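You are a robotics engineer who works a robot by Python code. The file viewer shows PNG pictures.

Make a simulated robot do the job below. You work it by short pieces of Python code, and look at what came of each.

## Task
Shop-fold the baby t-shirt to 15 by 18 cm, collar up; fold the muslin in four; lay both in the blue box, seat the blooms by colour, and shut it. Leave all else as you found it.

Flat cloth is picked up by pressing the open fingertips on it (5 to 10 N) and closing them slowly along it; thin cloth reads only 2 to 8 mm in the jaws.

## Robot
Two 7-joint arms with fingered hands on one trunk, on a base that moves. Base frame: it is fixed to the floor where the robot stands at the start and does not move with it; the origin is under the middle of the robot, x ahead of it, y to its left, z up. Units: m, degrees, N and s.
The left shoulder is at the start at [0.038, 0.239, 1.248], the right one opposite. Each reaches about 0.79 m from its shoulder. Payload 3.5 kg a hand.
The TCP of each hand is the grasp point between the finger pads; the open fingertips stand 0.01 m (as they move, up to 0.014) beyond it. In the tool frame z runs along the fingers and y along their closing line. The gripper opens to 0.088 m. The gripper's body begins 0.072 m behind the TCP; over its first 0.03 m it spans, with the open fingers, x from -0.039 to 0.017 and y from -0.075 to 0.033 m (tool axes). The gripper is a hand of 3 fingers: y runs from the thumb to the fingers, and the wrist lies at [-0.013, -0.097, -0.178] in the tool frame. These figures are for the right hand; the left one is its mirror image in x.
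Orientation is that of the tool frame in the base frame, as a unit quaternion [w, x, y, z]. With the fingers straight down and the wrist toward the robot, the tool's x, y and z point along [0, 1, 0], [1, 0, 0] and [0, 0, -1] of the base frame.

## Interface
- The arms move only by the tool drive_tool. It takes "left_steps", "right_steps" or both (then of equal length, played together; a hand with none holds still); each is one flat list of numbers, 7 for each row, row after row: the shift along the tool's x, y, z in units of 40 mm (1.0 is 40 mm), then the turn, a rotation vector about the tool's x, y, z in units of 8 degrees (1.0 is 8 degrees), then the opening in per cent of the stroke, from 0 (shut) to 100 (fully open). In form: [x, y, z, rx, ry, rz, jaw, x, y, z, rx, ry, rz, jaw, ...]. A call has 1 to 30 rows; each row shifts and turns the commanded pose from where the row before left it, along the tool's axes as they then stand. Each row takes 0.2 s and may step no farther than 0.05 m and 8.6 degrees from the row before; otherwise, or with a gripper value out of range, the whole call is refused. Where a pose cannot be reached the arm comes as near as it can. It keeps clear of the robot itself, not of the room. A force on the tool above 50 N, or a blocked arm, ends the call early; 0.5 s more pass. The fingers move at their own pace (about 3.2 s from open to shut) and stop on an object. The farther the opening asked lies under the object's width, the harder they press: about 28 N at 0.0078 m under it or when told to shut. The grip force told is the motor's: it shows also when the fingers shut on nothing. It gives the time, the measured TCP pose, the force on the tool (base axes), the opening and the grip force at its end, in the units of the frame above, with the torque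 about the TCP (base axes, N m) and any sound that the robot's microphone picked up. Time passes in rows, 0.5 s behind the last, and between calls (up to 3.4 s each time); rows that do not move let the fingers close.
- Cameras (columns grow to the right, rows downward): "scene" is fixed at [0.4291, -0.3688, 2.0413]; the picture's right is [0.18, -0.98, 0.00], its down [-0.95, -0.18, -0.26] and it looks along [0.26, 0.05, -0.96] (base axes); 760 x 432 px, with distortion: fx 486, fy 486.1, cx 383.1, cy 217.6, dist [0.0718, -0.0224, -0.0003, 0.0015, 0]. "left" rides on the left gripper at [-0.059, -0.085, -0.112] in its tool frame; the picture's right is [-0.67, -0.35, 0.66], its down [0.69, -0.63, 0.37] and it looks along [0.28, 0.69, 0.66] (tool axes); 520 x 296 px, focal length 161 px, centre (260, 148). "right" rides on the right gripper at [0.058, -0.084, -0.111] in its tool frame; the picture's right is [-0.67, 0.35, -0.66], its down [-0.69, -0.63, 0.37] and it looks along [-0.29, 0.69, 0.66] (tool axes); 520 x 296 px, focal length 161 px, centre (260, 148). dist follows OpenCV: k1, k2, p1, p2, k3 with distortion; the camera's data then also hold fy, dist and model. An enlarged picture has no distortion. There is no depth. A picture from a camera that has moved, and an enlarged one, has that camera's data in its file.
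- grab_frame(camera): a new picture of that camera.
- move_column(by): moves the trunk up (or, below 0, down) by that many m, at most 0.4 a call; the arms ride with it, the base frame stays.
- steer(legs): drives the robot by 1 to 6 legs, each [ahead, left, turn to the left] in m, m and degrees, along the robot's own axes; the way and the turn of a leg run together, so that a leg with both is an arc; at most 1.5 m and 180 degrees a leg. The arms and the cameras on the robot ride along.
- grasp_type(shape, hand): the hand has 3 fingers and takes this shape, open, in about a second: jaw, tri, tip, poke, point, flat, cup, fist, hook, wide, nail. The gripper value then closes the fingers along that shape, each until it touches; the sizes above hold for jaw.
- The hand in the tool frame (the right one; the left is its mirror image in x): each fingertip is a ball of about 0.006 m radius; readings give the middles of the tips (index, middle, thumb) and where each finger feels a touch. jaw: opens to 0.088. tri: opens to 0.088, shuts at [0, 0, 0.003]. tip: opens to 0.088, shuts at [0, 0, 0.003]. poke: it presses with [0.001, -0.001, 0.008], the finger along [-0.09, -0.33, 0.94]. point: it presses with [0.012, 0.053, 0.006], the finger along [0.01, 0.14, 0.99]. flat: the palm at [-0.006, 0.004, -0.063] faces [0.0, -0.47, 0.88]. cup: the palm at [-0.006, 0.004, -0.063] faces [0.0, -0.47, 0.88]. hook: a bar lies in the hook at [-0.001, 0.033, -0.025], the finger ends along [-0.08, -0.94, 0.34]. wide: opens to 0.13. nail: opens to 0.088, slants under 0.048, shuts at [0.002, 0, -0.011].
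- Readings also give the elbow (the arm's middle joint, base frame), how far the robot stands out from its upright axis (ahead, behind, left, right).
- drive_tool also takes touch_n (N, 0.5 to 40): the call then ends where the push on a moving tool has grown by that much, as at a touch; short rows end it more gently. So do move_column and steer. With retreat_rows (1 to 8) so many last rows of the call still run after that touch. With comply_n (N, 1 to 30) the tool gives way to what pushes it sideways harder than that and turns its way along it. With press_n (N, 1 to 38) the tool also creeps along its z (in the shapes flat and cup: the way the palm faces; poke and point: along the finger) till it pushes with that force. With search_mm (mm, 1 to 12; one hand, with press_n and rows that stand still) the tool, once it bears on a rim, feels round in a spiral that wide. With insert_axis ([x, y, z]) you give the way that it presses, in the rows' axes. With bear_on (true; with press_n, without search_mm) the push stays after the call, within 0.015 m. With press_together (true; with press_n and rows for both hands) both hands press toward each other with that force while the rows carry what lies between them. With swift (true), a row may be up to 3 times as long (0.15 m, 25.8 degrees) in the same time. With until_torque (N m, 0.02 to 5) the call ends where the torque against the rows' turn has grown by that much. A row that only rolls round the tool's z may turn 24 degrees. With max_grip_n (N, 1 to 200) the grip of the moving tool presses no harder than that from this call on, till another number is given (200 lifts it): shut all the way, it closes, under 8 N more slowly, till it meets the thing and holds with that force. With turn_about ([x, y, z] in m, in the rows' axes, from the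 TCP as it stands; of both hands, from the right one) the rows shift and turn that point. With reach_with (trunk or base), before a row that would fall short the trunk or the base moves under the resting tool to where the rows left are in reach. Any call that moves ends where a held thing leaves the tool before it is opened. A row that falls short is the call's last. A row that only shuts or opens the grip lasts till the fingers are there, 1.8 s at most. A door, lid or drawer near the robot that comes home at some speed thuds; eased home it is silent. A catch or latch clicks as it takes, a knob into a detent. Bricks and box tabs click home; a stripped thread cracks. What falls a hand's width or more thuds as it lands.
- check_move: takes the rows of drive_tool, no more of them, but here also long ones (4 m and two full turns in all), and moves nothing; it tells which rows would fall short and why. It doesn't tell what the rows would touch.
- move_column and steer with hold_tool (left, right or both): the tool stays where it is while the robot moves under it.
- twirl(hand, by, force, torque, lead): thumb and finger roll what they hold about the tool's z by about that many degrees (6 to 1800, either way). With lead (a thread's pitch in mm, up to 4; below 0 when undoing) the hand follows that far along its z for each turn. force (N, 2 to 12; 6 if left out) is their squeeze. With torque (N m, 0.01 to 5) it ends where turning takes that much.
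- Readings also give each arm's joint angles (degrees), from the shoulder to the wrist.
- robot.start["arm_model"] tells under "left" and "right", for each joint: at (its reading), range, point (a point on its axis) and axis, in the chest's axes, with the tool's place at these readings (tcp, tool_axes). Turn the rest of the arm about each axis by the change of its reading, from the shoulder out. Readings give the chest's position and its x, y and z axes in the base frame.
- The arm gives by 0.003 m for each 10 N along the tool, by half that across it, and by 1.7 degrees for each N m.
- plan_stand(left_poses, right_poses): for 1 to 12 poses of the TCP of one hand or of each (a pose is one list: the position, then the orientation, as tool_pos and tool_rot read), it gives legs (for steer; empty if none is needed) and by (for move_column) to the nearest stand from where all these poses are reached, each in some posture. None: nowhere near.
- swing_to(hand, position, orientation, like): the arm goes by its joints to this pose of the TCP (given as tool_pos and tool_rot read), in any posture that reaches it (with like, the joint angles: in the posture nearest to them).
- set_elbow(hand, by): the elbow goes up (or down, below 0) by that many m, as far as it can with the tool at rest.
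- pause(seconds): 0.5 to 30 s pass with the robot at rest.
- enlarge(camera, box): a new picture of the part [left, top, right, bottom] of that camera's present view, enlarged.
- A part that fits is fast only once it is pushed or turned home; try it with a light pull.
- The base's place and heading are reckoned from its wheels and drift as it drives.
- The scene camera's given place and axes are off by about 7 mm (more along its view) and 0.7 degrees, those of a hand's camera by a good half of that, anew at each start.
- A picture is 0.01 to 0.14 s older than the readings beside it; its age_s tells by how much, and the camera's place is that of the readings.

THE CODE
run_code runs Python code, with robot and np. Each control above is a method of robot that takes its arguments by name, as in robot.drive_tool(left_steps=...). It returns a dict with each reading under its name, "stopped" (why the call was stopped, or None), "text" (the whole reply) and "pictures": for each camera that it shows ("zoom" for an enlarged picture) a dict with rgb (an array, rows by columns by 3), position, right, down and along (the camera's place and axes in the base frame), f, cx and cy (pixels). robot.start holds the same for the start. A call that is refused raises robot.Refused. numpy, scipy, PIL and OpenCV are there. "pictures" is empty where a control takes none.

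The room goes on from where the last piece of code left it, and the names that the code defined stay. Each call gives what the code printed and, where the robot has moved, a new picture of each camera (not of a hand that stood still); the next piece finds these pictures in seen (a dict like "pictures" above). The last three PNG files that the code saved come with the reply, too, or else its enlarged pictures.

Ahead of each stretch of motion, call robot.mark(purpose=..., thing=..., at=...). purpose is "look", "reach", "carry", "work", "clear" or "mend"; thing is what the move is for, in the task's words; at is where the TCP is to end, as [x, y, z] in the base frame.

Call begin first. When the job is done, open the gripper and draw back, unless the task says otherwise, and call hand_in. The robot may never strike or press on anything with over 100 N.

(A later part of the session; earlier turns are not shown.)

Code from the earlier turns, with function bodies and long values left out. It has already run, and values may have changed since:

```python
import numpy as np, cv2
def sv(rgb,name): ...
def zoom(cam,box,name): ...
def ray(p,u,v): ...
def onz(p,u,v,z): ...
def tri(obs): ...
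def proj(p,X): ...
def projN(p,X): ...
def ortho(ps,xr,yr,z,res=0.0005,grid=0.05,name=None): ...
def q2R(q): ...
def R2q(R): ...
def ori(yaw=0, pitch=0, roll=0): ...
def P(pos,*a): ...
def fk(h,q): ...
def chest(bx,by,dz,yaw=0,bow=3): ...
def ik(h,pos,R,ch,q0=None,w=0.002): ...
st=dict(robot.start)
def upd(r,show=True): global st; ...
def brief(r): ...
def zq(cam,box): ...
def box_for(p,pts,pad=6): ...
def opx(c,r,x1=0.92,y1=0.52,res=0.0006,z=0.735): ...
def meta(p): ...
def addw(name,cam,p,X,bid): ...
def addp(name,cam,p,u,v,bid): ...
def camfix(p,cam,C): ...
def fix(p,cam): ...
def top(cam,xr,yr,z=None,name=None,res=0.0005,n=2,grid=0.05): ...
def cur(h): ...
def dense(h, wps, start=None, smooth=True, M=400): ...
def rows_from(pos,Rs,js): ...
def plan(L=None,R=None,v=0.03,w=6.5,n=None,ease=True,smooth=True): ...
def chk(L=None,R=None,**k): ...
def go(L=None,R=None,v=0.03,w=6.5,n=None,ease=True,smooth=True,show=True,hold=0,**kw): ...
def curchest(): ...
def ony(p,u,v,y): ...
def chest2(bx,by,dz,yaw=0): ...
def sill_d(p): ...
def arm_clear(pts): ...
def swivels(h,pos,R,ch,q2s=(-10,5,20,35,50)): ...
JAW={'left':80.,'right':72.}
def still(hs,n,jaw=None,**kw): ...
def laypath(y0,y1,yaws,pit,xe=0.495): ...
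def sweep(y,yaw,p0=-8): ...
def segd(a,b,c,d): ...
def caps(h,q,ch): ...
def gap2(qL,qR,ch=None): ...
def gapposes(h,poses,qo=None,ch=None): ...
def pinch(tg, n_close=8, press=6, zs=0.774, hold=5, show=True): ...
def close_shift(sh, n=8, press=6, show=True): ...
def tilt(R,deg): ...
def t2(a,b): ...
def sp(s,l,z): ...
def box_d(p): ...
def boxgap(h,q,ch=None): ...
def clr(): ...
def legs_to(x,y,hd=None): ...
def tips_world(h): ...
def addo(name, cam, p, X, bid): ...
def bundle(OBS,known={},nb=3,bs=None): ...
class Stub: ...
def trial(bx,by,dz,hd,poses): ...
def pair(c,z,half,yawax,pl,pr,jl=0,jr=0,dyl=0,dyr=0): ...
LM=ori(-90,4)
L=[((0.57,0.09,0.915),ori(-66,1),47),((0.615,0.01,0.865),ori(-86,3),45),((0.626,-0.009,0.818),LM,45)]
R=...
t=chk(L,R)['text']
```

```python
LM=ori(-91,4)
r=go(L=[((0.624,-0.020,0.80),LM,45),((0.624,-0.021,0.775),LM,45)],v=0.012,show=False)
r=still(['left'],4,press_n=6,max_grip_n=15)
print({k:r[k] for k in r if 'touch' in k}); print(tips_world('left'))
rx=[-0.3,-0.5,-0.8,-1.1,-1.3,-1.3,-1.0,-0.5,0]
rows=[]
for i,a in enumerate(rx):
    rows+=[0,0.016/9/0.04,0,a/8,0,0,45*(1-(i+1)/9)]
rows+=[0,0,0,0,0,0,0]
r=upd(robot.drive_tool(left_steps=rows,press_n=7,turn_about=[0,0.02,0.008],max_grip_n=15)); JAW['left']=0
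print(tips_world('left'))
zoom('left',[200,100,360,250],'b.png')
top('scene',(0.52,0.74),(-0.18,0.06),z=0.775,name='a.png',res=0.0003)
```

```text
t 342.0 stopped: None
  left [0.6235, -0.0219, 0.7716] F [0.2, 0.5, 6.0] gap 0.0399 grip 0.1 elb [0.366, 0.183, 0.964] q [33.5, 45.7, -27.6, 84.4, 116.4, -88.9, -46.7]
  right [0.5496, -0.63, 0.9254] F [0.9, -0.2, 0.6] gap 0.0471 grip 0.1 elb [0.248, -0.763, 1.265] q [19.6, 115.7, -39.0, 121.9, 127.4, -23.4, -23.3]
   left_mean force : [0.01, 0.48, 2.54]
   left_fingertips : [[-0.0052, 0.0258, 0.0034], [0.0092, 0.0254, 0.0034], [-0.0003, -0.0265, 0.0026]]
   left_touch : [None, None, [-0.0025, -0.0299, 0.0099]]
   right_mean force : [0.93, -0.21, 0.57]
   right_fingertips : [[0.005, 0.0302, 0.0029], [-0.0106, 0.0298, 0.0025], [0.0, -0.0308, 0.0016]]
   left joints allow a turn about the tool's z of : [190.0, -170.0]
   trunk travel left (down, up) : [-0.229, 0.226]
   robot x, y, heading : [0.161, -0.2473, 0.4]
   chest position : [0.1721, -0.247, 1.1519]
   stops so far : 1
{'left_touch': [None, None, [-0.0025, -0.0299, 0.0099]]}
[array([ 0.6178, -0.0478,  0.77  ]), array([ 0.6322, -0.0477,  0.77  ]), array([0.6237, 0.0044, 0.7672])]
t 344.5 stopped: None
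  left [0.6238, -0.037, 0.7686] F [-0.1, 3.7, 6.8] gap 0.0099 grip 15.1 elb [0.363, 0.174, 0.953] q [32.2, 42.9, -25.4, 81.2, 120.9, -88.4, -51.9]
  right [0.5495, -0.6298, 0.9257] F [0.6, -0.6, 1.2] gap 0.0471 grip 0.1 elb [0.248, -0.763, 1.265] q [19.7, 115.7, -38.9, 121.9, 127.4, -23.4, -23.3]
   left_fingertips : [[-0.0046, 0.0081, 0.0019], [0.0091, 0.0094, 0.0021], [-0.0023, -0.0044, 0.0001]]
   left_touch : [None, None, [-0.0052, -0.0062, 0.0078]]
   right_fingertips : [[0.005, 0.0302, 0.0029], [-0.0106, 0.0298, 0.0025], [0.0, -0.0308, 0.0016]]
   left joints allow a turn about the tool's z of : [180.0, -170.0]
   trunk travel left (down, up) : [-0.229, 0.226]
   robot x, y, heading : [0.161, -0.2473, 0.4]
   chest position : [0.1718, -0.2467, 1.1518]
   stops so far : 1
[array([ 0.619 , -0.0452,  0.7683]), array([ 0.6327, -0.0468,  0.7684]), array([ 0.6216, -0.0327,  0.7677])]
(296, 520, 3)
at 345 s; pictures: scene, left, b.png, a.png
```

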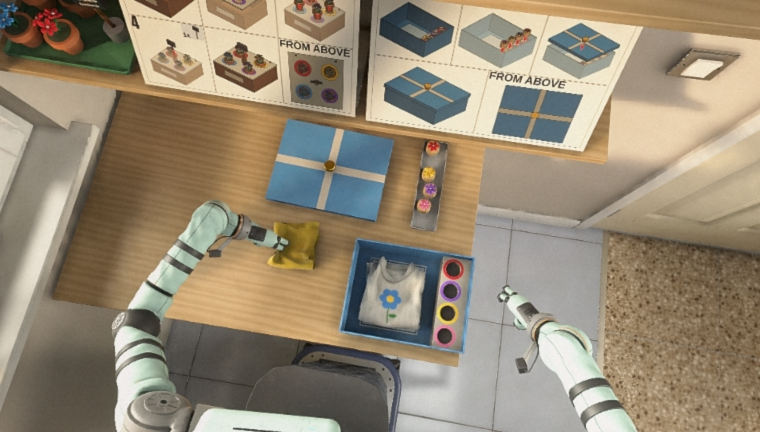

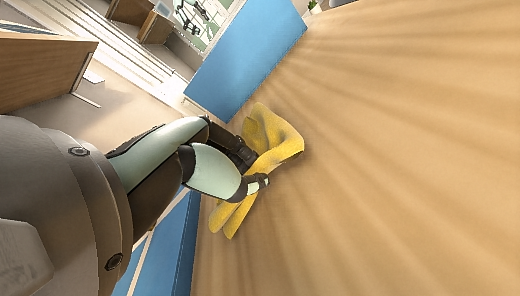

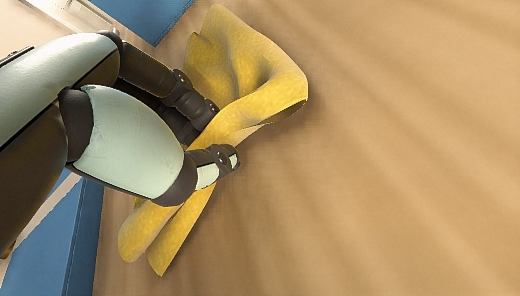

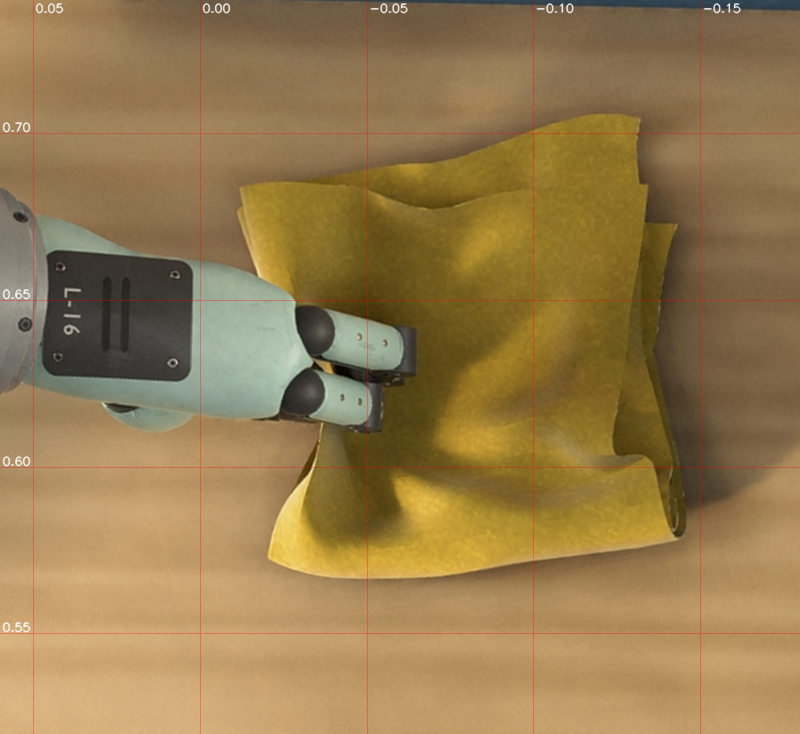

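```python
robot.mark(purpose='carry', thing='muslin', at=[0.54,-0.325,0.81])
LM2=ori(-91,11)
r=go(L=[((0.624,-0.038,0.785),LM2,0),((0.622,-0.052,0.835),ori(-91,13),0),((0.618,-0.075,0.89),ori(-90,16),0)],v=0.014)
zoom('left',[160,60,400,270],'b.png')
top('scene',(0.52,0.74),(-0.22,0.02),z=0.85,name='a.png',res=0.0003)
```

```text
t 347.6 stopped: None
  left [0.6187, -0.0756, 0.8871] F [-0.4, 1.1, -1.1] gap 0.0069 grip 15.2 elb [0.378, 0.197, 0.99] q [37.2, 50.1, -24.2, 97.4, 128.0, -86.9, -34.6]
  right [0.5501, -0.6297, 0.9254] F [-0.8, -1.1, 1.1] gap 0.0471 grip 0.0 elb [0.248, -0.763, 1.265] q [19.7, 115.8, -39.0, 122.0, 127.5, -23.3, -23.4]
   left_fingertips : [[-0.0046, 0.0081, 0.0019], [0.0091, 0.007, 0.0017], [-0.0015, -0.0034, 0.0011]]
   right_fingertips : [[0.005, 0.0302, 0.0029], [-0.0106, 0.0298, 0.0025], [0.0, -0.0308, 0.0016]]
   left joints allow a turn about the tool's z of : [210.0, -140.0]
   trunk travel left (down, up) : [-0.229, 0.226]
   robot x, y, heading : [0.161, -0.2473, 0.4]
   chest position : [0.1729, -0.2468, 1.1518]
   stops so far : 1
(296, 520, 3)
at 348 s; pictures: scene, left, b.png, a.png
```

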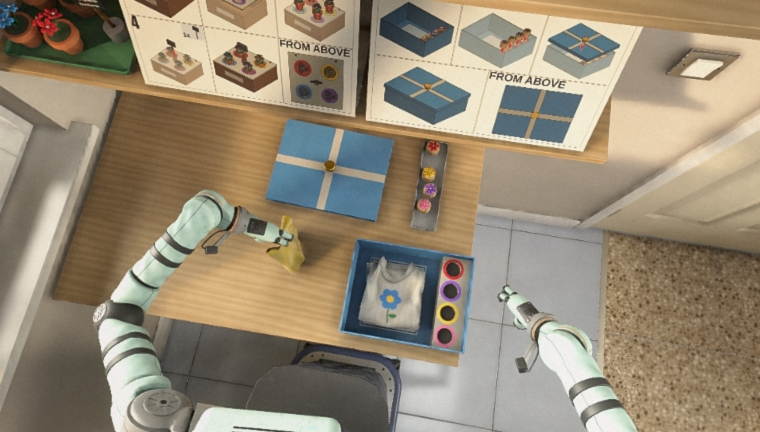

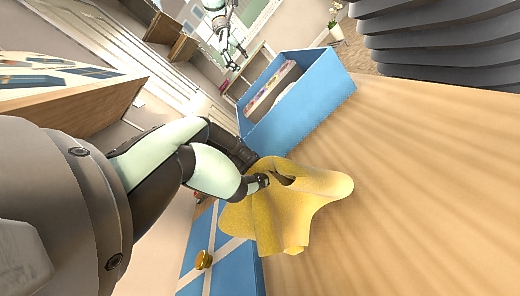

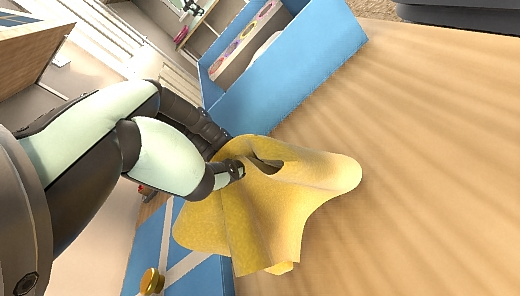

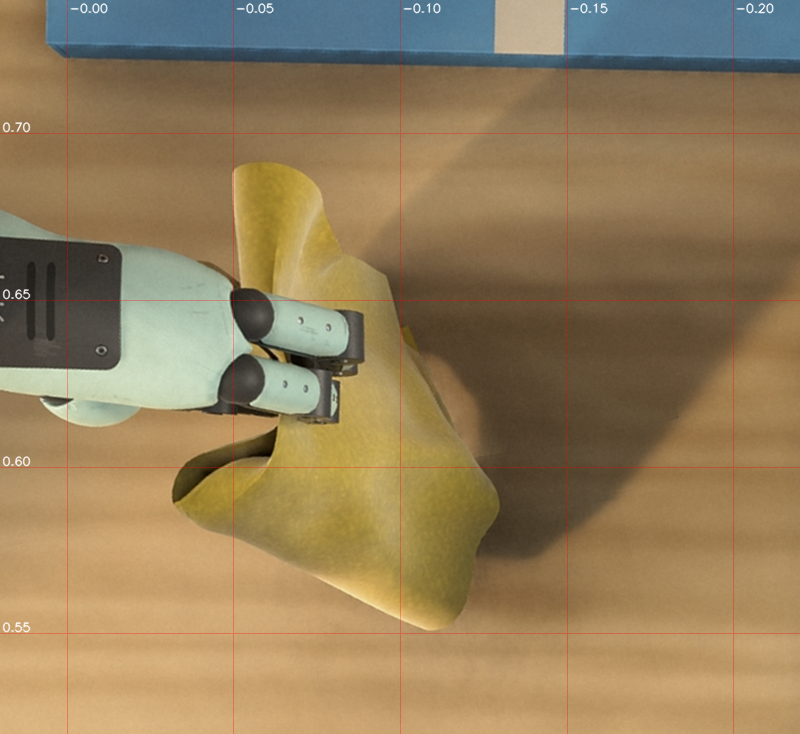

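```python
L=[((0.605,-0.13,0.965),ori(-90,18),0),((0.575,-0.26,0.995),ori(-89,20),0),((0.55,-0.375,0.975),ori(-89,20),0),((0.545,-0.405,0.925),ori(-89,20),0)]
L2=[((0.545,-0.385,0.88),ori(-89,18),0),((0.545,-0.35,0.84),ori(-89,12),0),((0.545,-0.322,0.812),ori(-89,5),0)]
t=chk(L+L2,None)['text']
if 'every row' in t:
    r=go(L=L,v=0.022)
    print(clr())
    zoom('left',[160,60,400,270],'b.png')
    zoom('right',[40,0,260,150],'c.png')
    top('scene',(0.40,0.72),(-0.58,-0.18),z=0.85,name='a.png',res=0.0004)
```

```text
25 rows; every row is in reach
left fingertips at the last pose, as now bent (base frame): [[0.54, -0.331, 0.811], [0.554, -0.329, 0.811], [0.544, -0.318, 0.811]]
t 354.1 stopped: None
  left [0.546, -0.4056, 0.9258] F [-1.4, -0.7, 0.4] gap 0.0069 grip 15.1 elb [0.464, 0.006, 0.969] q [56.7, 15.1, -49.2, 101.1, 82.5, -66.4, 3.5]
  right [0.5505, -0.6301, 0.9251] F [-0.5, -1.6, 1.5] gap 0.0471 grip 0.0 elb [0.248, -0.763, 1.265] q [19.5, 115.6, -38.7, 122.0, 126.7, -23.4, -22.6]
   left_fingertips : [[-0.0046, 0.0081, 0.0019], [0.0091, 0.007, 0.0017], [-0.0015, -0.0034, 0.0011]]
   right_fingertips : [[0.005, 0.0302, 0.0029], [-0.0106, 0.0298, 0.0025], [0.0, -0.0308, 0.0016]]
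   left joints allow a turn about the tool's z of : [240.0, -80.0]
   trunk travel left (down, up) : [-0.229, 0.226]
   robot x, y, heading : [0.161, -0.2473, 0.4]
   chest position : [0.173, -0.2481, 1.1523]
   stops so far : 1
  clearance sill/window [0.47  0.605] box R [0.31, 0.235, 0.17, 0.088, 0.087, 0.175] arms 0.156
None
(296, 520, 3)
(296, 520, 3)
at 354 s; pictures: scene, left, b.png, c.png, a.png
```

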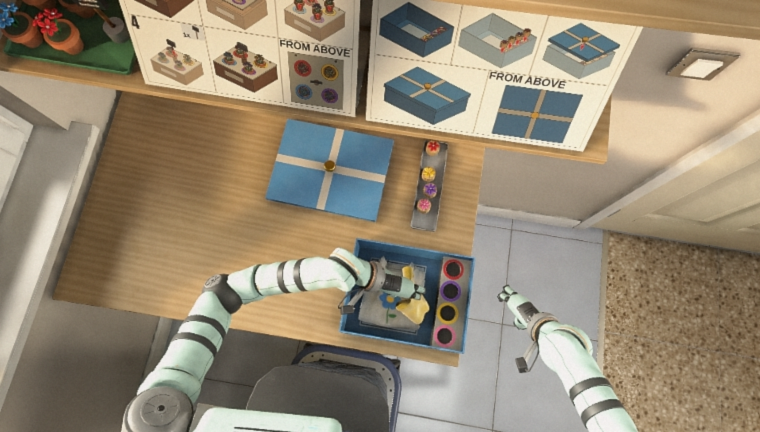

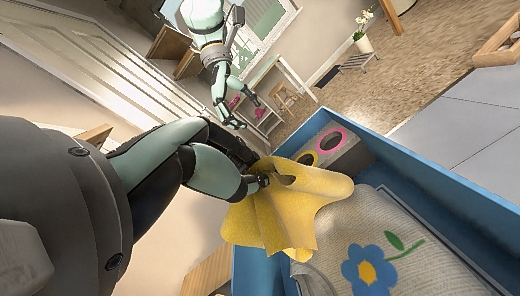

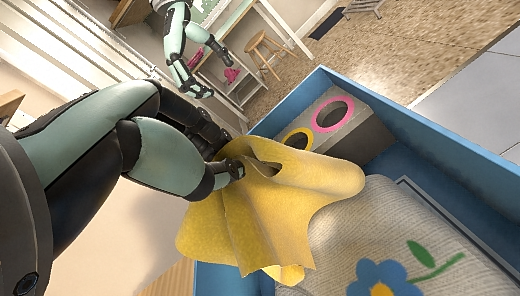

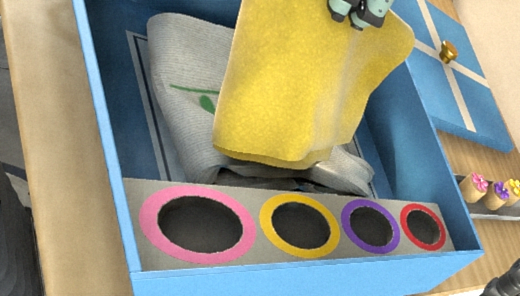

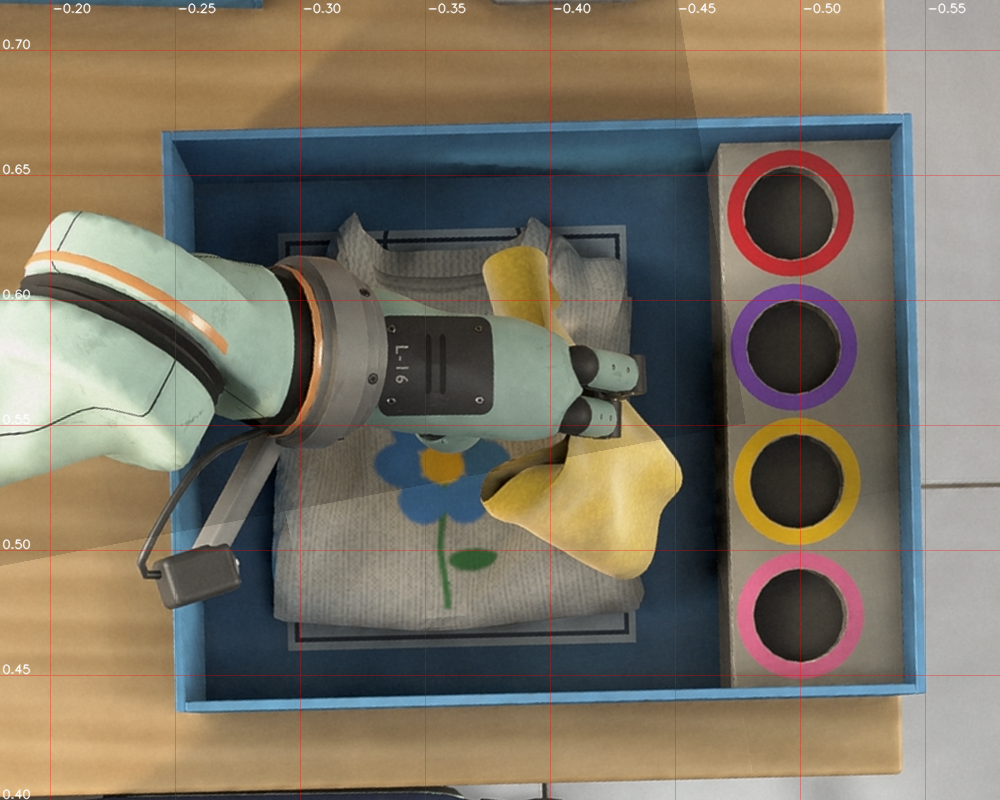

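```python
zl=zq('left',[215,150,365,280]); zr=zq('right',[100,20,230,110])
sv(zl['rgb'],'b.png'); sv(zr['rgb'],'c.png')
print({k:zl[k] for k in zl if k!='rgb'})
```

```text
{'position': array([ 0.4837, -0.2889,  1.0001]), 'right': array([-0.673 ,  0.0871, -0.7345]), 'down': array([ 0.6753,  0.4775, -0.5622]), 'along': array([ 0.3017, -0.8743, -0.3801]), 'f': 366.3, 'cx': 191.7, 'cy': -4.6, 'age_s': 0.079}
at 354 s; pictures: b.png, c.png
```

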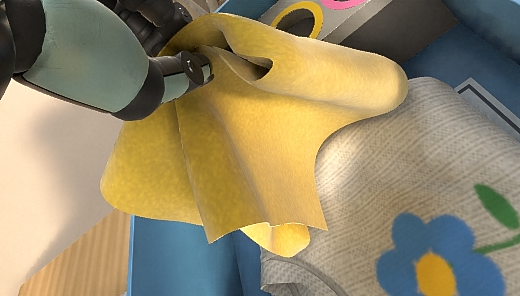

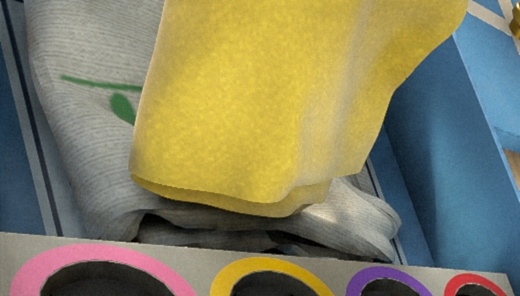

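```python
a=fix(zl,'left'); b=fix(zr,'right')
print('near-right',tri([(a,405,85),(b,130,177)]))
print('top far-right?',tri([(a,285,255),(b,362,172)]),tri([(a,285,255),(b,325,200)]),tri([(a,308,245),(b,325,200)]))
print('top far-left',tri([(a,102,195),(b,465,22)]))
pin=np.array(st['left_tool_pos'])
def onsph(p,u,v,rad):
    o=np.array(p['position']); d=ray(p,u,v); d=np.array(d[1] if isinstance(d,tuple) else d); d=d/np.linalg.norm(d)
    bq=d@(o-pin); c=(o-pin)@(o-pin)-rad**2; D=bq*bq-c
    return [np.round(o+t*d,3) for t in (-bq-np.sqrt(max(D,0)),-bq+np.sqrt(max(D,0)))]
print('bottom far-right',onsph(a,327,229,0.112)); print('bottom far-left',onsph(a,210,243,0.065)); print('top far right',onsph(a,285,255,0.112))
```

```text
near-right (array([ 0.4907, -0.4292,  0.8059]), [0.0024, 0.0024])
top far-right? (array([ 0.604 , -0.3905,  0.7991]), [0.001, 0.001]) (array([ 0.5991, -0.3962,  0.7824]), [0.0119, 0.0119]) (array([ 0.5922, -0.3976,  0.7796]), [0.0045, 0.0045])
top far-left (array([ 0.6156, -0.3891,  0.911 ]), [0.0034, 0.0034])
bottom far-right [array([ 0.501, -0.307,  0.955]), array([ 0.564, -0.38 ,  0.818])]
bottom far-left [array([ 0.558, -0.343,  0.912]), array([ 0.572, -0.354,  0.896])]
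top far right [array([ 0.506, -0.306,  0.958]), array([ 0.587, -0.376,  0.826])]
at 354 s; pictures: none, as the robot has not moved
```

```python
L=[((0.556,-0.44,0.928),ori(-103,22),0),((0.56,-0.462,0.915),ori(-111,24),0),((0.56,-0.458,0.895),ori(-111,24),0),((0.557,-0.41,0.884),ori(-107,22),0),((0.553,-0.372,0.868),ori(-101,18),0)]
L2=[((0.549,-0.335,0.842),ori(-94,12),0),((0.546,-0.315,0.815),ori(-89,5),0)]
t=chk(L+L2,None)['text']
ch=curchest(); q=np.array(st['left_joint angles'])
for x in L+L2:
    q=ik('left',np.array(x[0]),x[1],ch,q)[0]; print(np.round(q),boxgap('left',q),round(gap2(q,np.array(st['right_joint angles'])),3))
if 'every row' in t:
    r=go(L=L,v=0.013)
    zoom('left',[160,60,400,270],'b.png')
    zoom('right',[40,0,260,150],'c.png')
    top('scene',(0.40,0.72),(-0.58,-0.18),z=0.81,name='a.png',res=0.0004)
```

```text
12 rows; every row is in reach
left fingertips at the last pose, as now bent (base frame): [[0.541, -0.323, 0.814], [0.555, -0.321, 0.814], [0.544, -0.31, 0.814]]
[ 61.   6. -45.  82. 101. -73. -20.] [0.18, 0.127, 0.112, 0.062, 0.055, 0.12] 0.122
[ 64.  -1. -42.  68. 110. -78. -34.] [0.155, 0.112, 0.096, 0.049, 0.042, 0.103] 0.102
[ 62.  -1. -42.  67. 109. -78. -37.] [0.151, 0.098, 0.076, 0.029, 0.022, 0.083] 0.108
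[ 56.   7. -44.  80. 105. -77. -30.] [0.183, 0.098, 0.068, 0.018, 0.011, 0.076] 0.156
[ 51.  14. -45.  91.  98. -76. -21.] [0.213, 0.099, 0.058, 0.003, -0.005, 0.068] 0.195
[ 46.  19. -46.  98.  89. -76. -11.] [0.239, 0.094, 0.041, -0.022, -0.015, 0.057] 0.233
[ 45.  20. -49. 100.  81. -79.  -3.] [0.247, 0.083, 0.022, -0.04, -0.015, 0.044] 0.256
t 359.1 stopped: None
  left [0.5523, -0.372, 0.8676] F [0.6, -1.2, -0.6] gap 0.0069 grip 14.7 elb [0.455, 0.019, 0.959] q [53.8, 16.8, -49.3, 91.6, 99.5, -70.2, -21.1]
  right [0.5504, -0.6299, 0.9252] F [-0.8, -2.0, 1.8] gap 0.0471 grip 0.1 elb [0.248, -0.763, 1.265] q [19.5, 115.6, -38.7, 122.0, 126.8, -23.4, -22.7]
   left_fingertips : [[-0.0046, 0.0081, 0.0019], [0.0091, 0.007, 0.0017], [-0.0015, -0.0034, 0.0011]]
   right_fingertips : [[0.005, 0.0302, 0.0029], [-0.0106, 0.0298, 0.0025], [0.0, -0.0308, 0.0016]]
   left joints allow a turn about the tool's z of : [220.0, -100.0]
   trunk travel left (down, up) : [-0.229, 0.226]
   robot x, y, heading : [0.161, -0.2473, 0.4]
   chest position : [0.1729, -0.2478, 1.1522]
   stops so far : 1
(296, 520, 3)
(296, 520, 3)
at 359 s; pictures: scene, left, b.png, c.png, a.png
```

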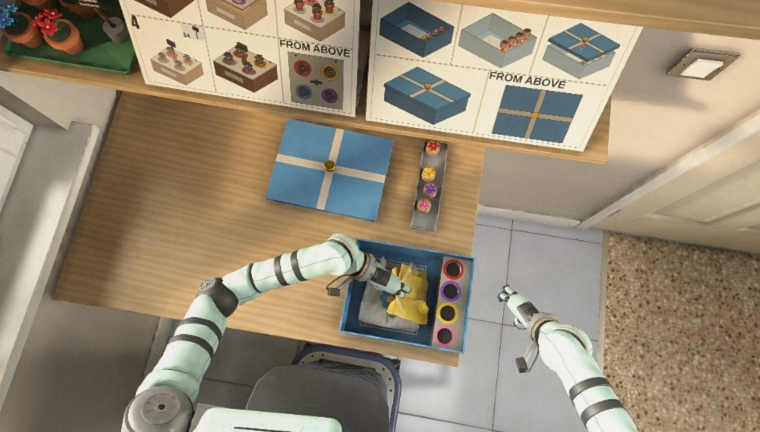

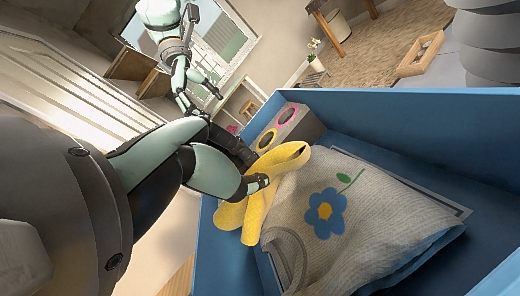

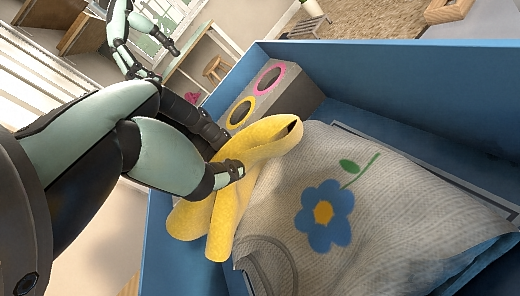

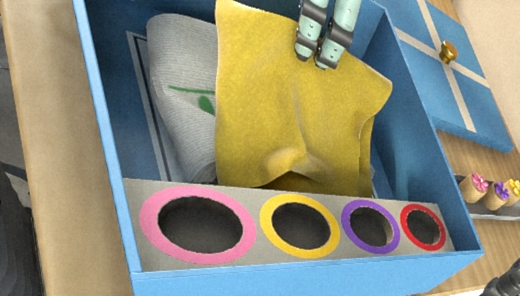

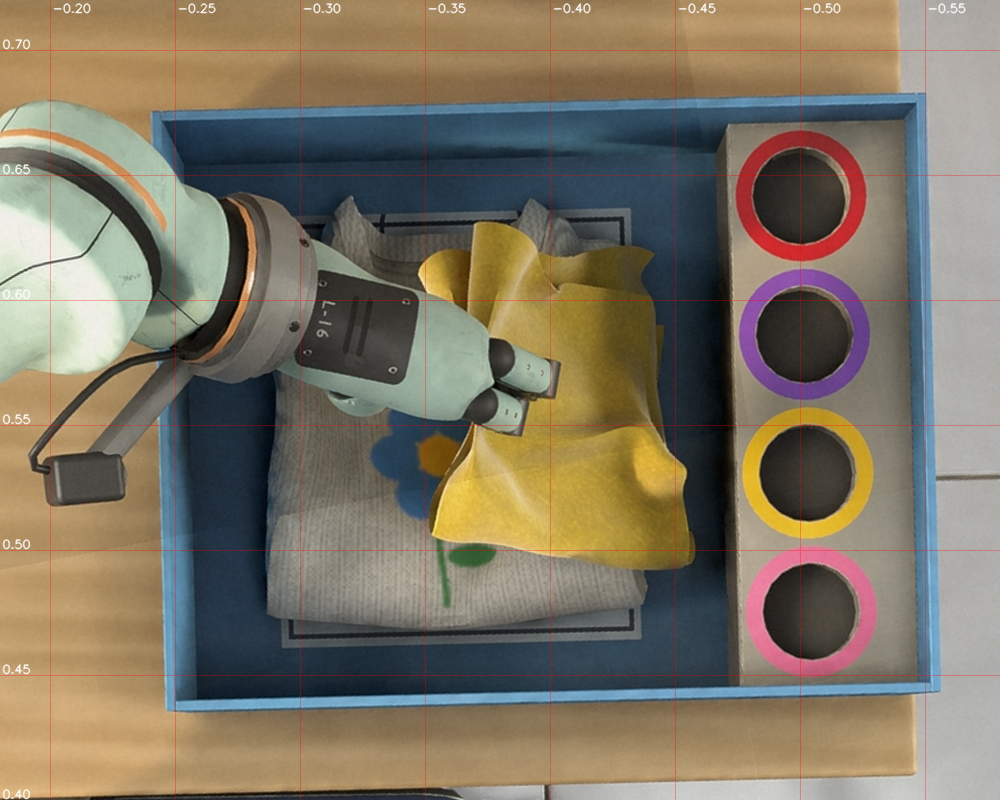

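```python
L2=[((0.549,-0.342,0.843),ori(-95,12),0),((0.545,-0.324,0.812),ori(-91,5),0)]
r=go(L=L2,v=0.012,show=False)
robot.mark(purpose='clear', thing='muslin', at=[0.545,-0.312,0.812])
r=go(L=[((0.545,-0.312,0.811),ori(-91,0),40)],n=6)
zoom('left',[160,60,400,270],'b.png')
zoom('right',[40,0,260,150],'c.png')
top('scene',(0.40,0.72),(-0.58,-0.18),z=0.80,name='a.png',res=0.0004)
```

```text
t 363.0 stopped: None
  left [0.5445, -0.312, 0.8105] F [0.6, 0.5, 0.4] gap 0.0325 grip 0.0 elb [0.451, 0.052, 0.962] q [52.9, 23.5, -57.3, 99.7, 83.8, -75.5, 1.5]
  right [0.5504, -0.6299, 0.9252] F [-0.8, -2.0, 1.8] gap 0.0471 grip 0.0 elb [0.248, -0.763, 1.265] q [19.5, 115.6, -38.7, 122.0, 126.8, -23.4, -22.7]
   left_fingertips : [[-0.0051, 0.0232, 0.0036], [0.0085, 0.0245, 0.0039], [-0.0002, -0.0234, 0.0029]]
   right_fingertips : [[0.005, 0.0302, 0.0029], [-0.0106, 0.0298, 0.0025], [0.0, -0.0308, 0.0016]]
   left joints allow a turn about the tool's z of : [230.0, -100.0]
   trunk travel left (down, up) : [-0.229, 0.226]
   robot x, y, heading : [0.161, -0.2473, 0.4]
   chest position : [0.1728, -0.2478, 1.1523]
   stops so far : 1
(296, 520, 3)
(296, 520, 3)
at 363 s; pictures: scene, left, b.png, c.png, a.png
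```

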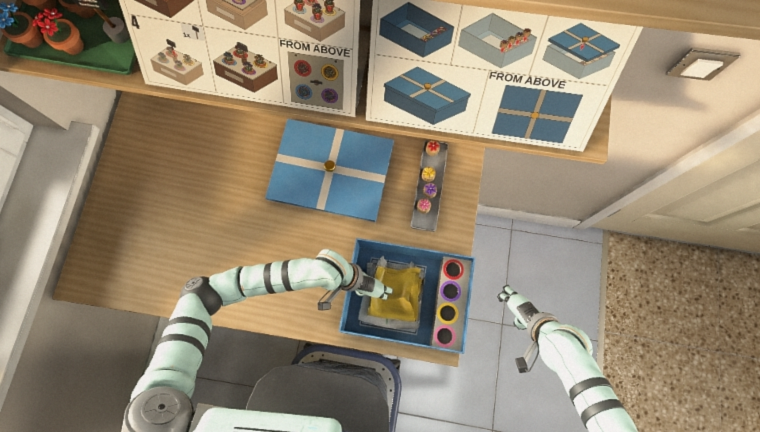

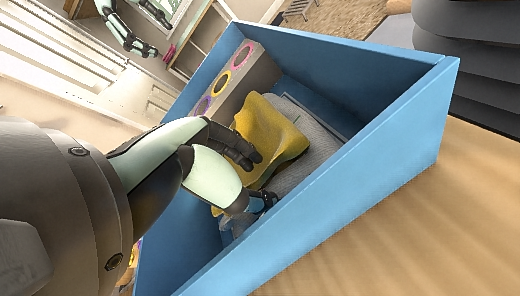

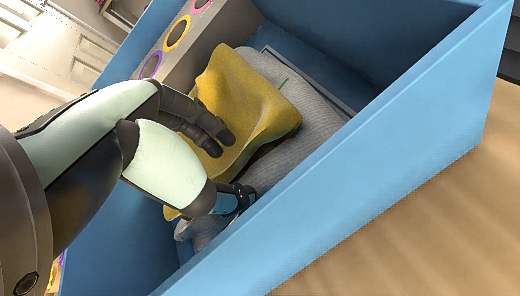

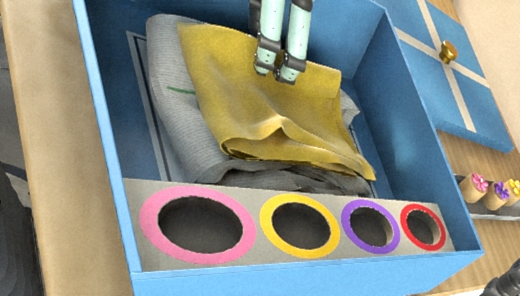

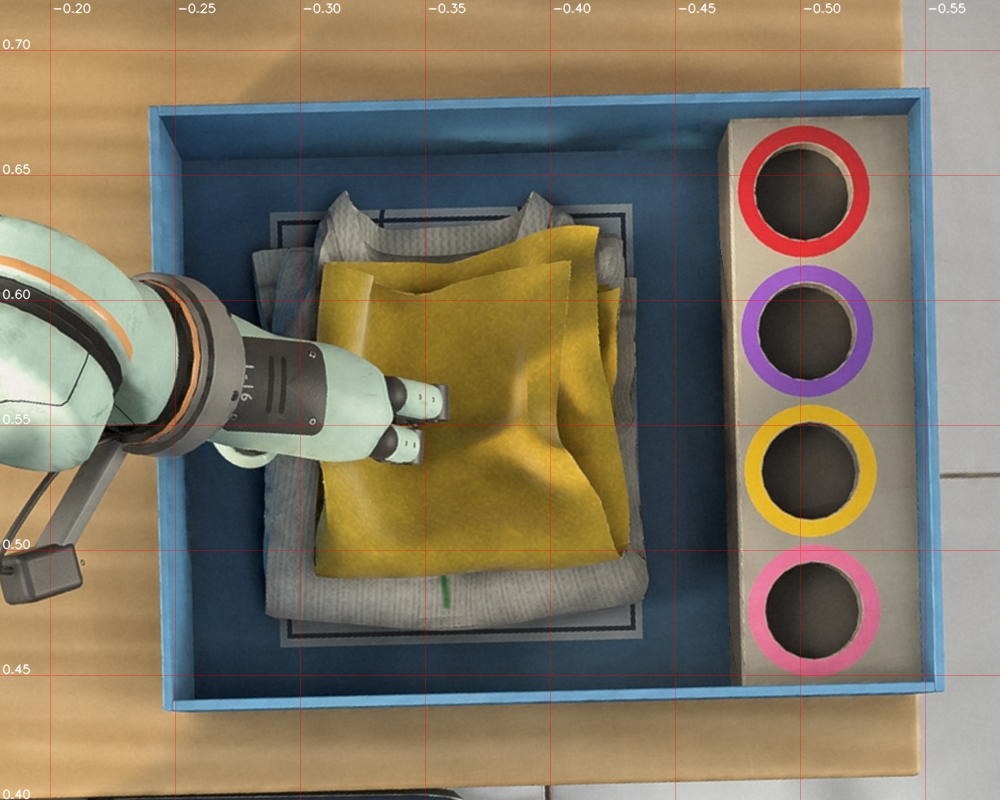

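```python
ps=fix(robot.grab_frame(camera='scene')['pictures']['scene'],'scene')
pr=fix(robot.grab_frame(camera='right')['pictures']['right'],'right')
for nm,uv,z in [('baseboard',(500,217),0),('baseboard',(575,229),0),('carpet corner',(607,232),0),('carpet near',(597,425),0),('door',(700,252),0),('door',(758,258),0),('shelf end',(608,161),1.165),('shelf front',(450,137),1.165),('table far right',(485,148),0.759),('table near right',(458,366),0.759)]:
    print(nm,uv,np.round(onz(ps,*uv,z),3))
for nm,uv,z in [('foot near',(100,217),0),('foot',(160,193),0),('foot',(180,175),0),('wall floor',(240,275),0),('wall floor',(215,180),0)]:
    print(nm,uv,np.round(onz(pr,*uv,z),3))
zoom('right',[0,100,300,296],'a.png')
zoom('scene',[440,0,760,300],'b.png')
top('right',(0.2,1.3),(-1.2,-0.2),z=0.02,name='c.png',res=0.0013,grid=0.1)
```

```text
baseboard (500, 217) [ 1.045 -0.748  0.   ]
baseboard (575, 229) [ 1.052 -1.064  0.   ]
carpet corner (607, 232) [ 1.063 -1.195  0.   ]
carpet near (597, 425) [ 0.297 -1.208  0.   ]
door (700, 252) [ 1.048 -1.566  0.   ]
door (758, 258) [ 1.066 -1.788  0.   ]
shelf end (608, 161) [ 0.839 -0.716  1.165]
shelf front (450, 137) [ 0.835 -0.417  1.165]
table far right (485, 148) [ 1.008 -0.54   0.759]
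table near right (458, 366) [ 0.412 -0.553  0.759]
foot near (100, 217) [ 0.441 -0.547  0.   ]
foot (160, 193) [ 0.681 -0.518  0.   ]
foot (180, 175) [ 0.806 -0.444  0.   ]
wall floor (240, 275) [ 0.993 -1.149  0.   ]
wall floor (215, 180) [ 1.021 -0.535  0.   ]
(296, 520, 3)
(434, 760, 3)
at 363 s; pictures: a.png, b.png, c.png
```

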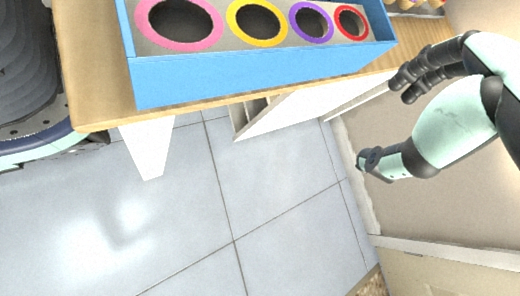

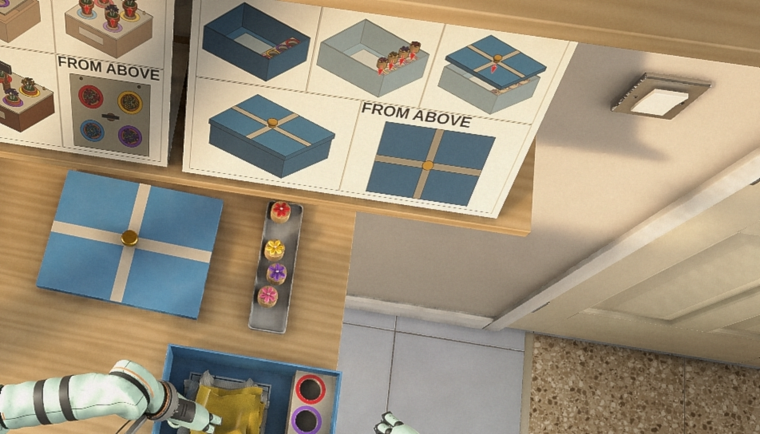

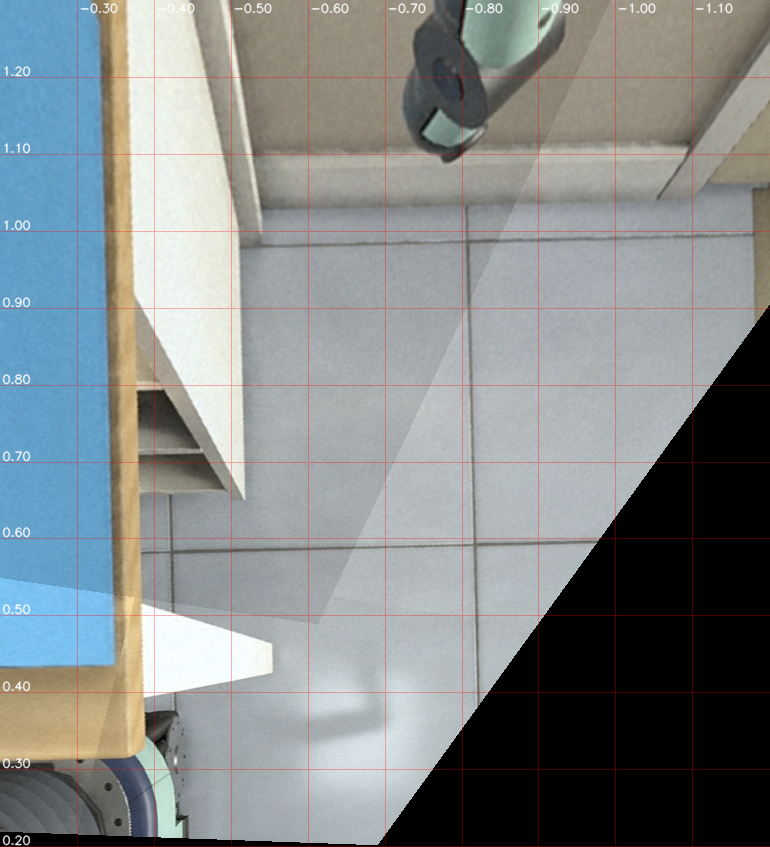

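```python
zs=zq('scene',[395,135,465,225]); zr=zq('right',[245,80,305,118])
sv(zs['rgb'],'a.png'); sv(cv2.resize(zr['rgb'],None,fx=2,fy=2,interpolation=cv2.INTER_CUBIC),'b.png')
top('scene',(0.74,1.04),(-0.48,-0.33),z=0.79,name='c.png',res=0.0003,grid=0.02)
```

```text
at 363 s; pictures: a.png, b.png, c.png
```

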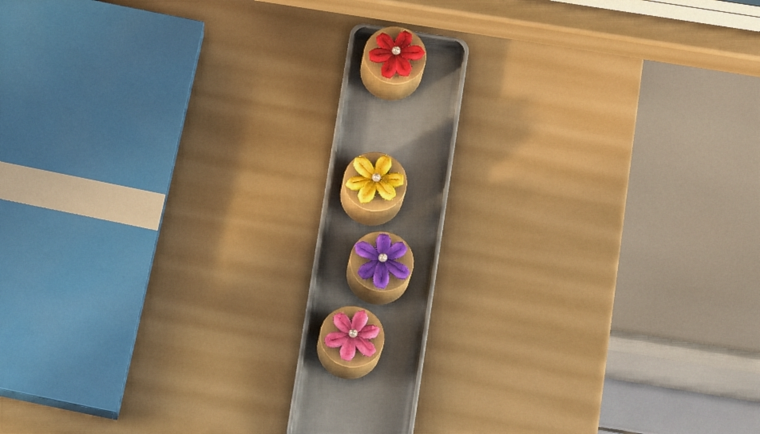

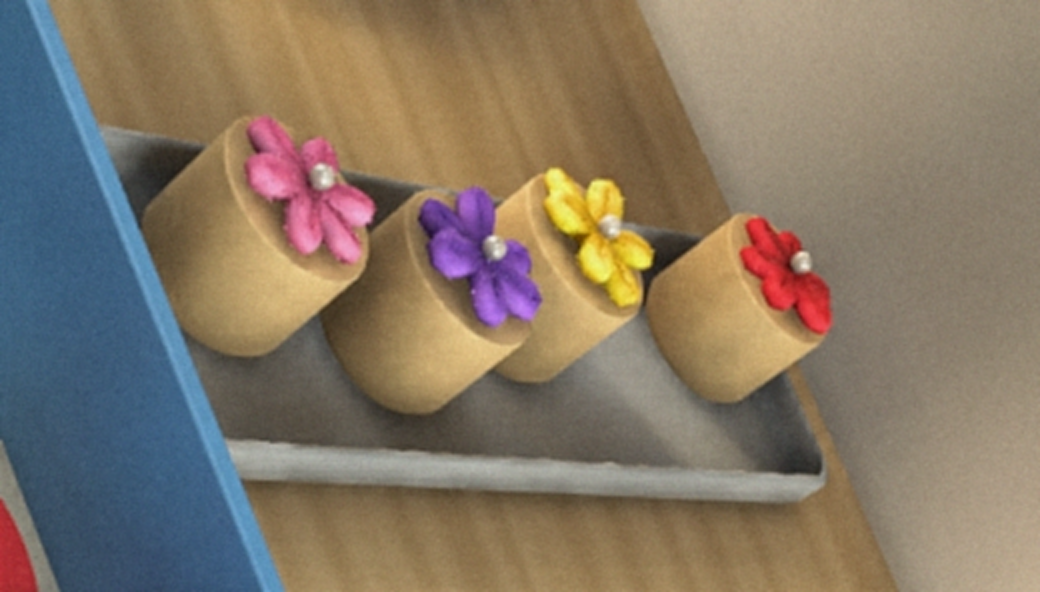

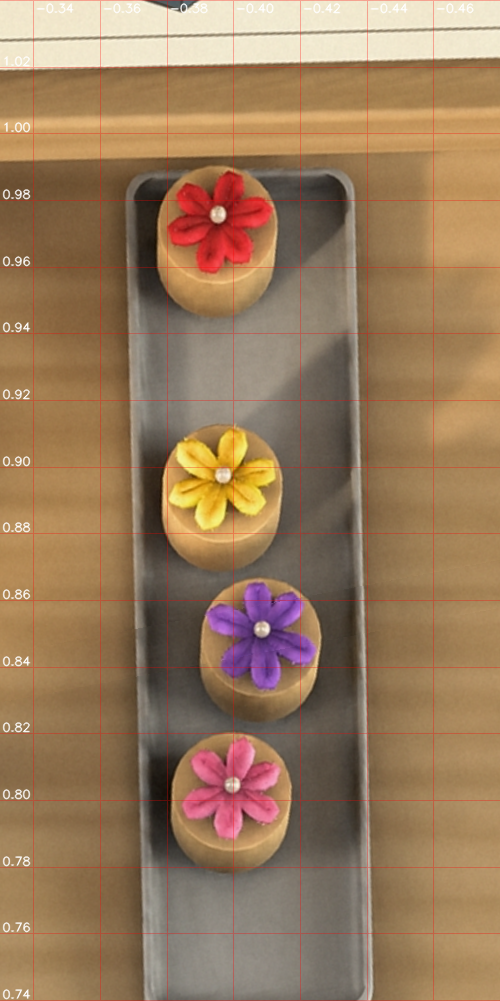

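```python
a=fix(zs,'scene'); b=fix(zr,'right')
BL={}
for nm,us,ur in [('pink',(353,333),(322,176)),('purple',(383,257.5),(495,247)),('yellow',(376,177.5),(610,225)),('red',(396,50.5),(801,262))]:
    X,e=tri([(a,*us),(b,ur[0]/2-0.25,ur[1]/2-0.25)]); BL[nm]=X; print(nm,X,e)
def draw_cyl(img,p,c,rad,z0,z1,col,s=1):
    for z in (z0,z1):
        P_=np.array([proj(p,np.array([c[0]+rad*np.cos(t),c[1]+rad*np.sin(t),z])) for t in np.linspace(0,2*np.pi,60)])
        cv2.polylines(img,[np.round(((P_+0.5)*s-0.5)*16).astype(np.int32)],True,col,1,cv2.LINE_AA,4)
i1=zs['rgb'].copy(); i2=cv2.resize(zr['rgb'],None,fx=2,fy=2,interpolation=cv2.INTER_CUBIC)
for nm,X in BL.items():
    draw_cyl(i1,a,X,0.018,0.762,X[2]-0.0065,(0,255,0)); draw_cyl(i2,b,X,0.018,0.762,X[2]-0.0065,(0,255,0),2)
sv(i1,'a.png'); sv(i2,'b.png')
z2=zq('right',[80,85,255,150]); sv(cv2.resize(z2['rgb'],None,fx=2,fy=2,interpolation=cv2.INTER_CUBIC),'c.png')
```

```text
pink [ 0.8033 -0.3994  0.7953] [0.0002, 0.0002]
purple [ 0.8496 -0.4086  0.7958] [0.0003, 0.0003]
yellow [ 0.8954 -0.3971  0.7961] [0.0005, 0.0005]
red [ 0.9734 -0.3958  0.796 ] [0.0006, 0.0006]
at 363 s; pictures: a.png, b.png, c.png
```

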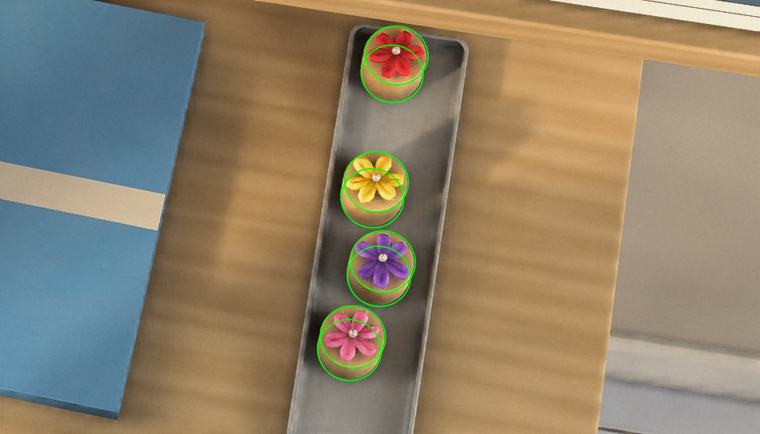

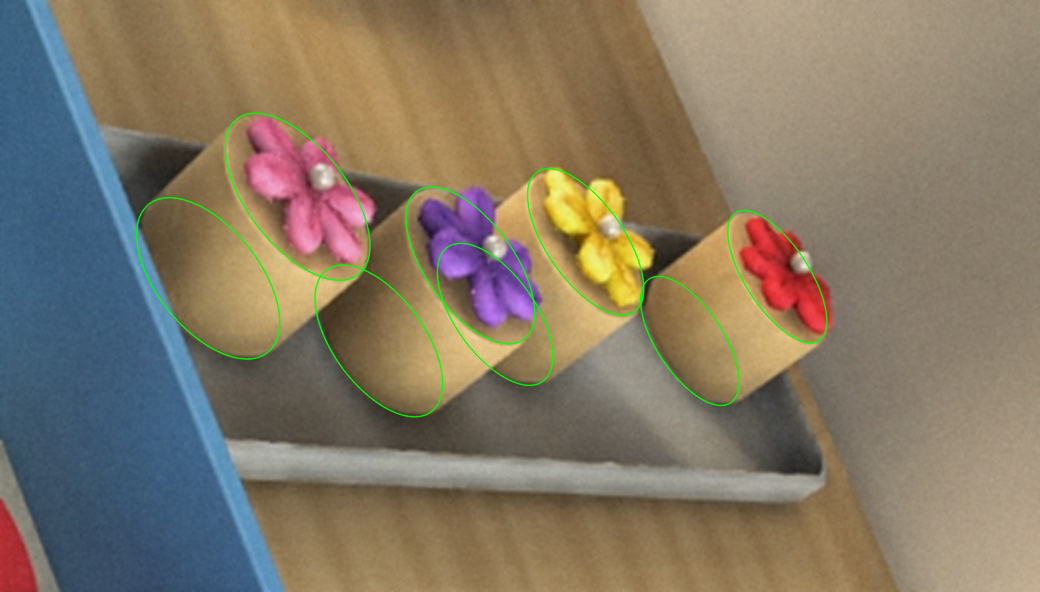

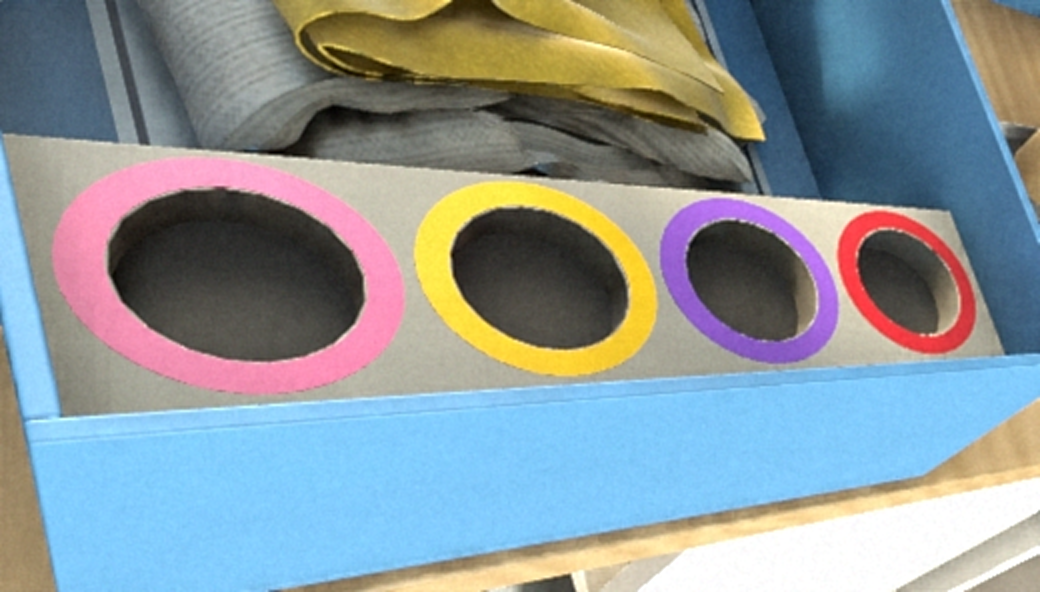

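```python
from scipy.optimize import least_squares
def ring_contours(img,hues):
    hsv=cv2.cvtColor(img,cv2.COLOR_RGB2HSV).astype(int); out={}
    H,S,V=hsv[...,0],hsv[...,1],hsv[...,2]
    masks={'red':((H<6)|(H>174))&(S>150)&(V>70),'pink':(H>155)&(H<174)&(S>60)&(V>90),'purple':(H>125)&(H<150)&(S>70)&(V>60),'yellow':(H>19)&(H<32)&(S>150)&(V>120)}
    for nm in hues:
        m=cv2.morphologyEx(masks[nm].astype(np.uint8),cv2.MORPH_OPEN,np.ones((2,2),np.uint8))
        m=masks[nm].astype(np.uint8)&cv2.dilate(m,np.ones((3,3),np.uint8))
        cs,hi=cv2.findContours(m,cv2.RETR_CCOMP,cv2.CHAIN_APPROX_NONE)
        best=None
        for i,c in enumerate(cs):
            if hi[0][i][3]>=0 and (best is None or cv2.contourArea(c)>cv2.contourArea(cs[best])): best=i
        if best is not None and cv2.contourArea(cs[best])>200:
            out[nm]=(cs[hi[0][best][3]][:,0].astype(float),cs[best][:,0].astype(float))
    return out
def circ_on(p,pts,z):
    W_=np.array([onz(p,u,v,z)[:2] for u,v in pts[::2]])
    f=lambda x: np.hypot(*(W_-x[:2]).T)-x[2]
    s=least_squares(f,[*W_.mean(0),0.02],loss='soft_l1',f_scale=0.0005); return s.x,np.std(f(s.x))
zs2=zq('scene',[405,250,495,355]); A=fix(zs2,'scene'); B=fix(z2,'right')
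cs=ring_contours(zs2['rgb'],['pink','yellow','purple','red']); cr=ring_contours(z2['rgb'],['pink','yellow','purple','red'])
for z in (0.826,0.829,0.832):
    print(z)
    for nm in cs:
        print(' ',nm,'scene',np.round(circ_on(A,cs[nm][0],z)[0],4),np.round(circ_on(A,cs[nm][1],z)[0],4),'| right',*( [np.round(circ_on(B,cr[nm][0],z)[0],4),np.round(circ_on(B,cr[nm][1],z)[0],4)] if nm in cr else []))
sv(zs2['rgb'],'a.png')
```

```text
0.826
  pink scene [ 0.4752 -0.5024  0.0252] [ 0.4751 -0.5024  0.0199] | right [ 0.4711 -0.5045  0.0259] [ 0.4711 -0.5045  0.0197]
  yellow scene [ 0.5298 -0.5009  0.0253] [ 0.5298 -0.5009  0.0199] | right [ 0.5262 -0.5032  0.0255] [ 0.5263 -0.503   0.0202]
  purple scene [ 0.5845 -0.4996  0.0255] [ 0.5846 -0.4996  0.0198] | right [ 0.5813 -0.5018  0.0257] [ 0.5819 -0.5015  0.0197]
  red scene [ 0.6391 -0.4982  0.0253] [ 0.6392 -0.4982  0.02  ] | right [ 0.6365 -0.5003  0.0251] [ 0.6372 -0.5002  0.0203]
0.829
  pink scene [ 0.4751 -0.5021  0.0252] [ 0.475  -0.5021  0.0198] | right [ 0.4706 -0.5063  0.0255] [ 0.4706 -0.5062  0.0195]
  yellow scene [ 0.5296 -0.5006  0.0253] [ 0.5295 -0.5006  0.0199] | right [ 0.525  -0.5049  0.0251] [ 0.5251 -0.5048  0.0199]
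  purple scene [ 0.5841 -0.4993  0.0254] [ 0.5842 -0.4993  0.0197] | right [ 0.5793 -0.5035  0.0253] [ 0.5799 -0.5033  0.0194]
  red scene [ 0.6386 -0.4979  0.0252] [ 0.6387 -0.4979  0.02  ] | right [ 0.6337 -0.5021  0.0247] [ 0.6345 -0.5019  0.02  ]
0.832
  pink scene [ 0.475  -0.5017  0.0251] [ 0.4749 -0.5017  0.0198] | right [ 0.4702 -0.508   0.0251] [ 0.4702 -0.508   0.0192]
  yellow scene [ 0.5293 -0.5003  0.0252] [ 0.5293 -0.5003  0.0198] | right [ 0.5238 -0.5067  0.0248] [ 0.5239 -0.5065  0.0196]
  purple scene [ 0.5837 -0.499   0.0253] [ 0.5838 -0.499   0.0197] | right [ 0.5774 -0.5053  0.025 ] [ 0.5779 -0.5051  0.0191]
  red scene [ 0.6381 -0.4976  0.0252] [ 0.6382 -0.4976  0.0199] | right [ 0.631  -0.5039  0.0244] [ 0.6318 -0.5037  0.0197]
at 363 s; pictures: a.png
```

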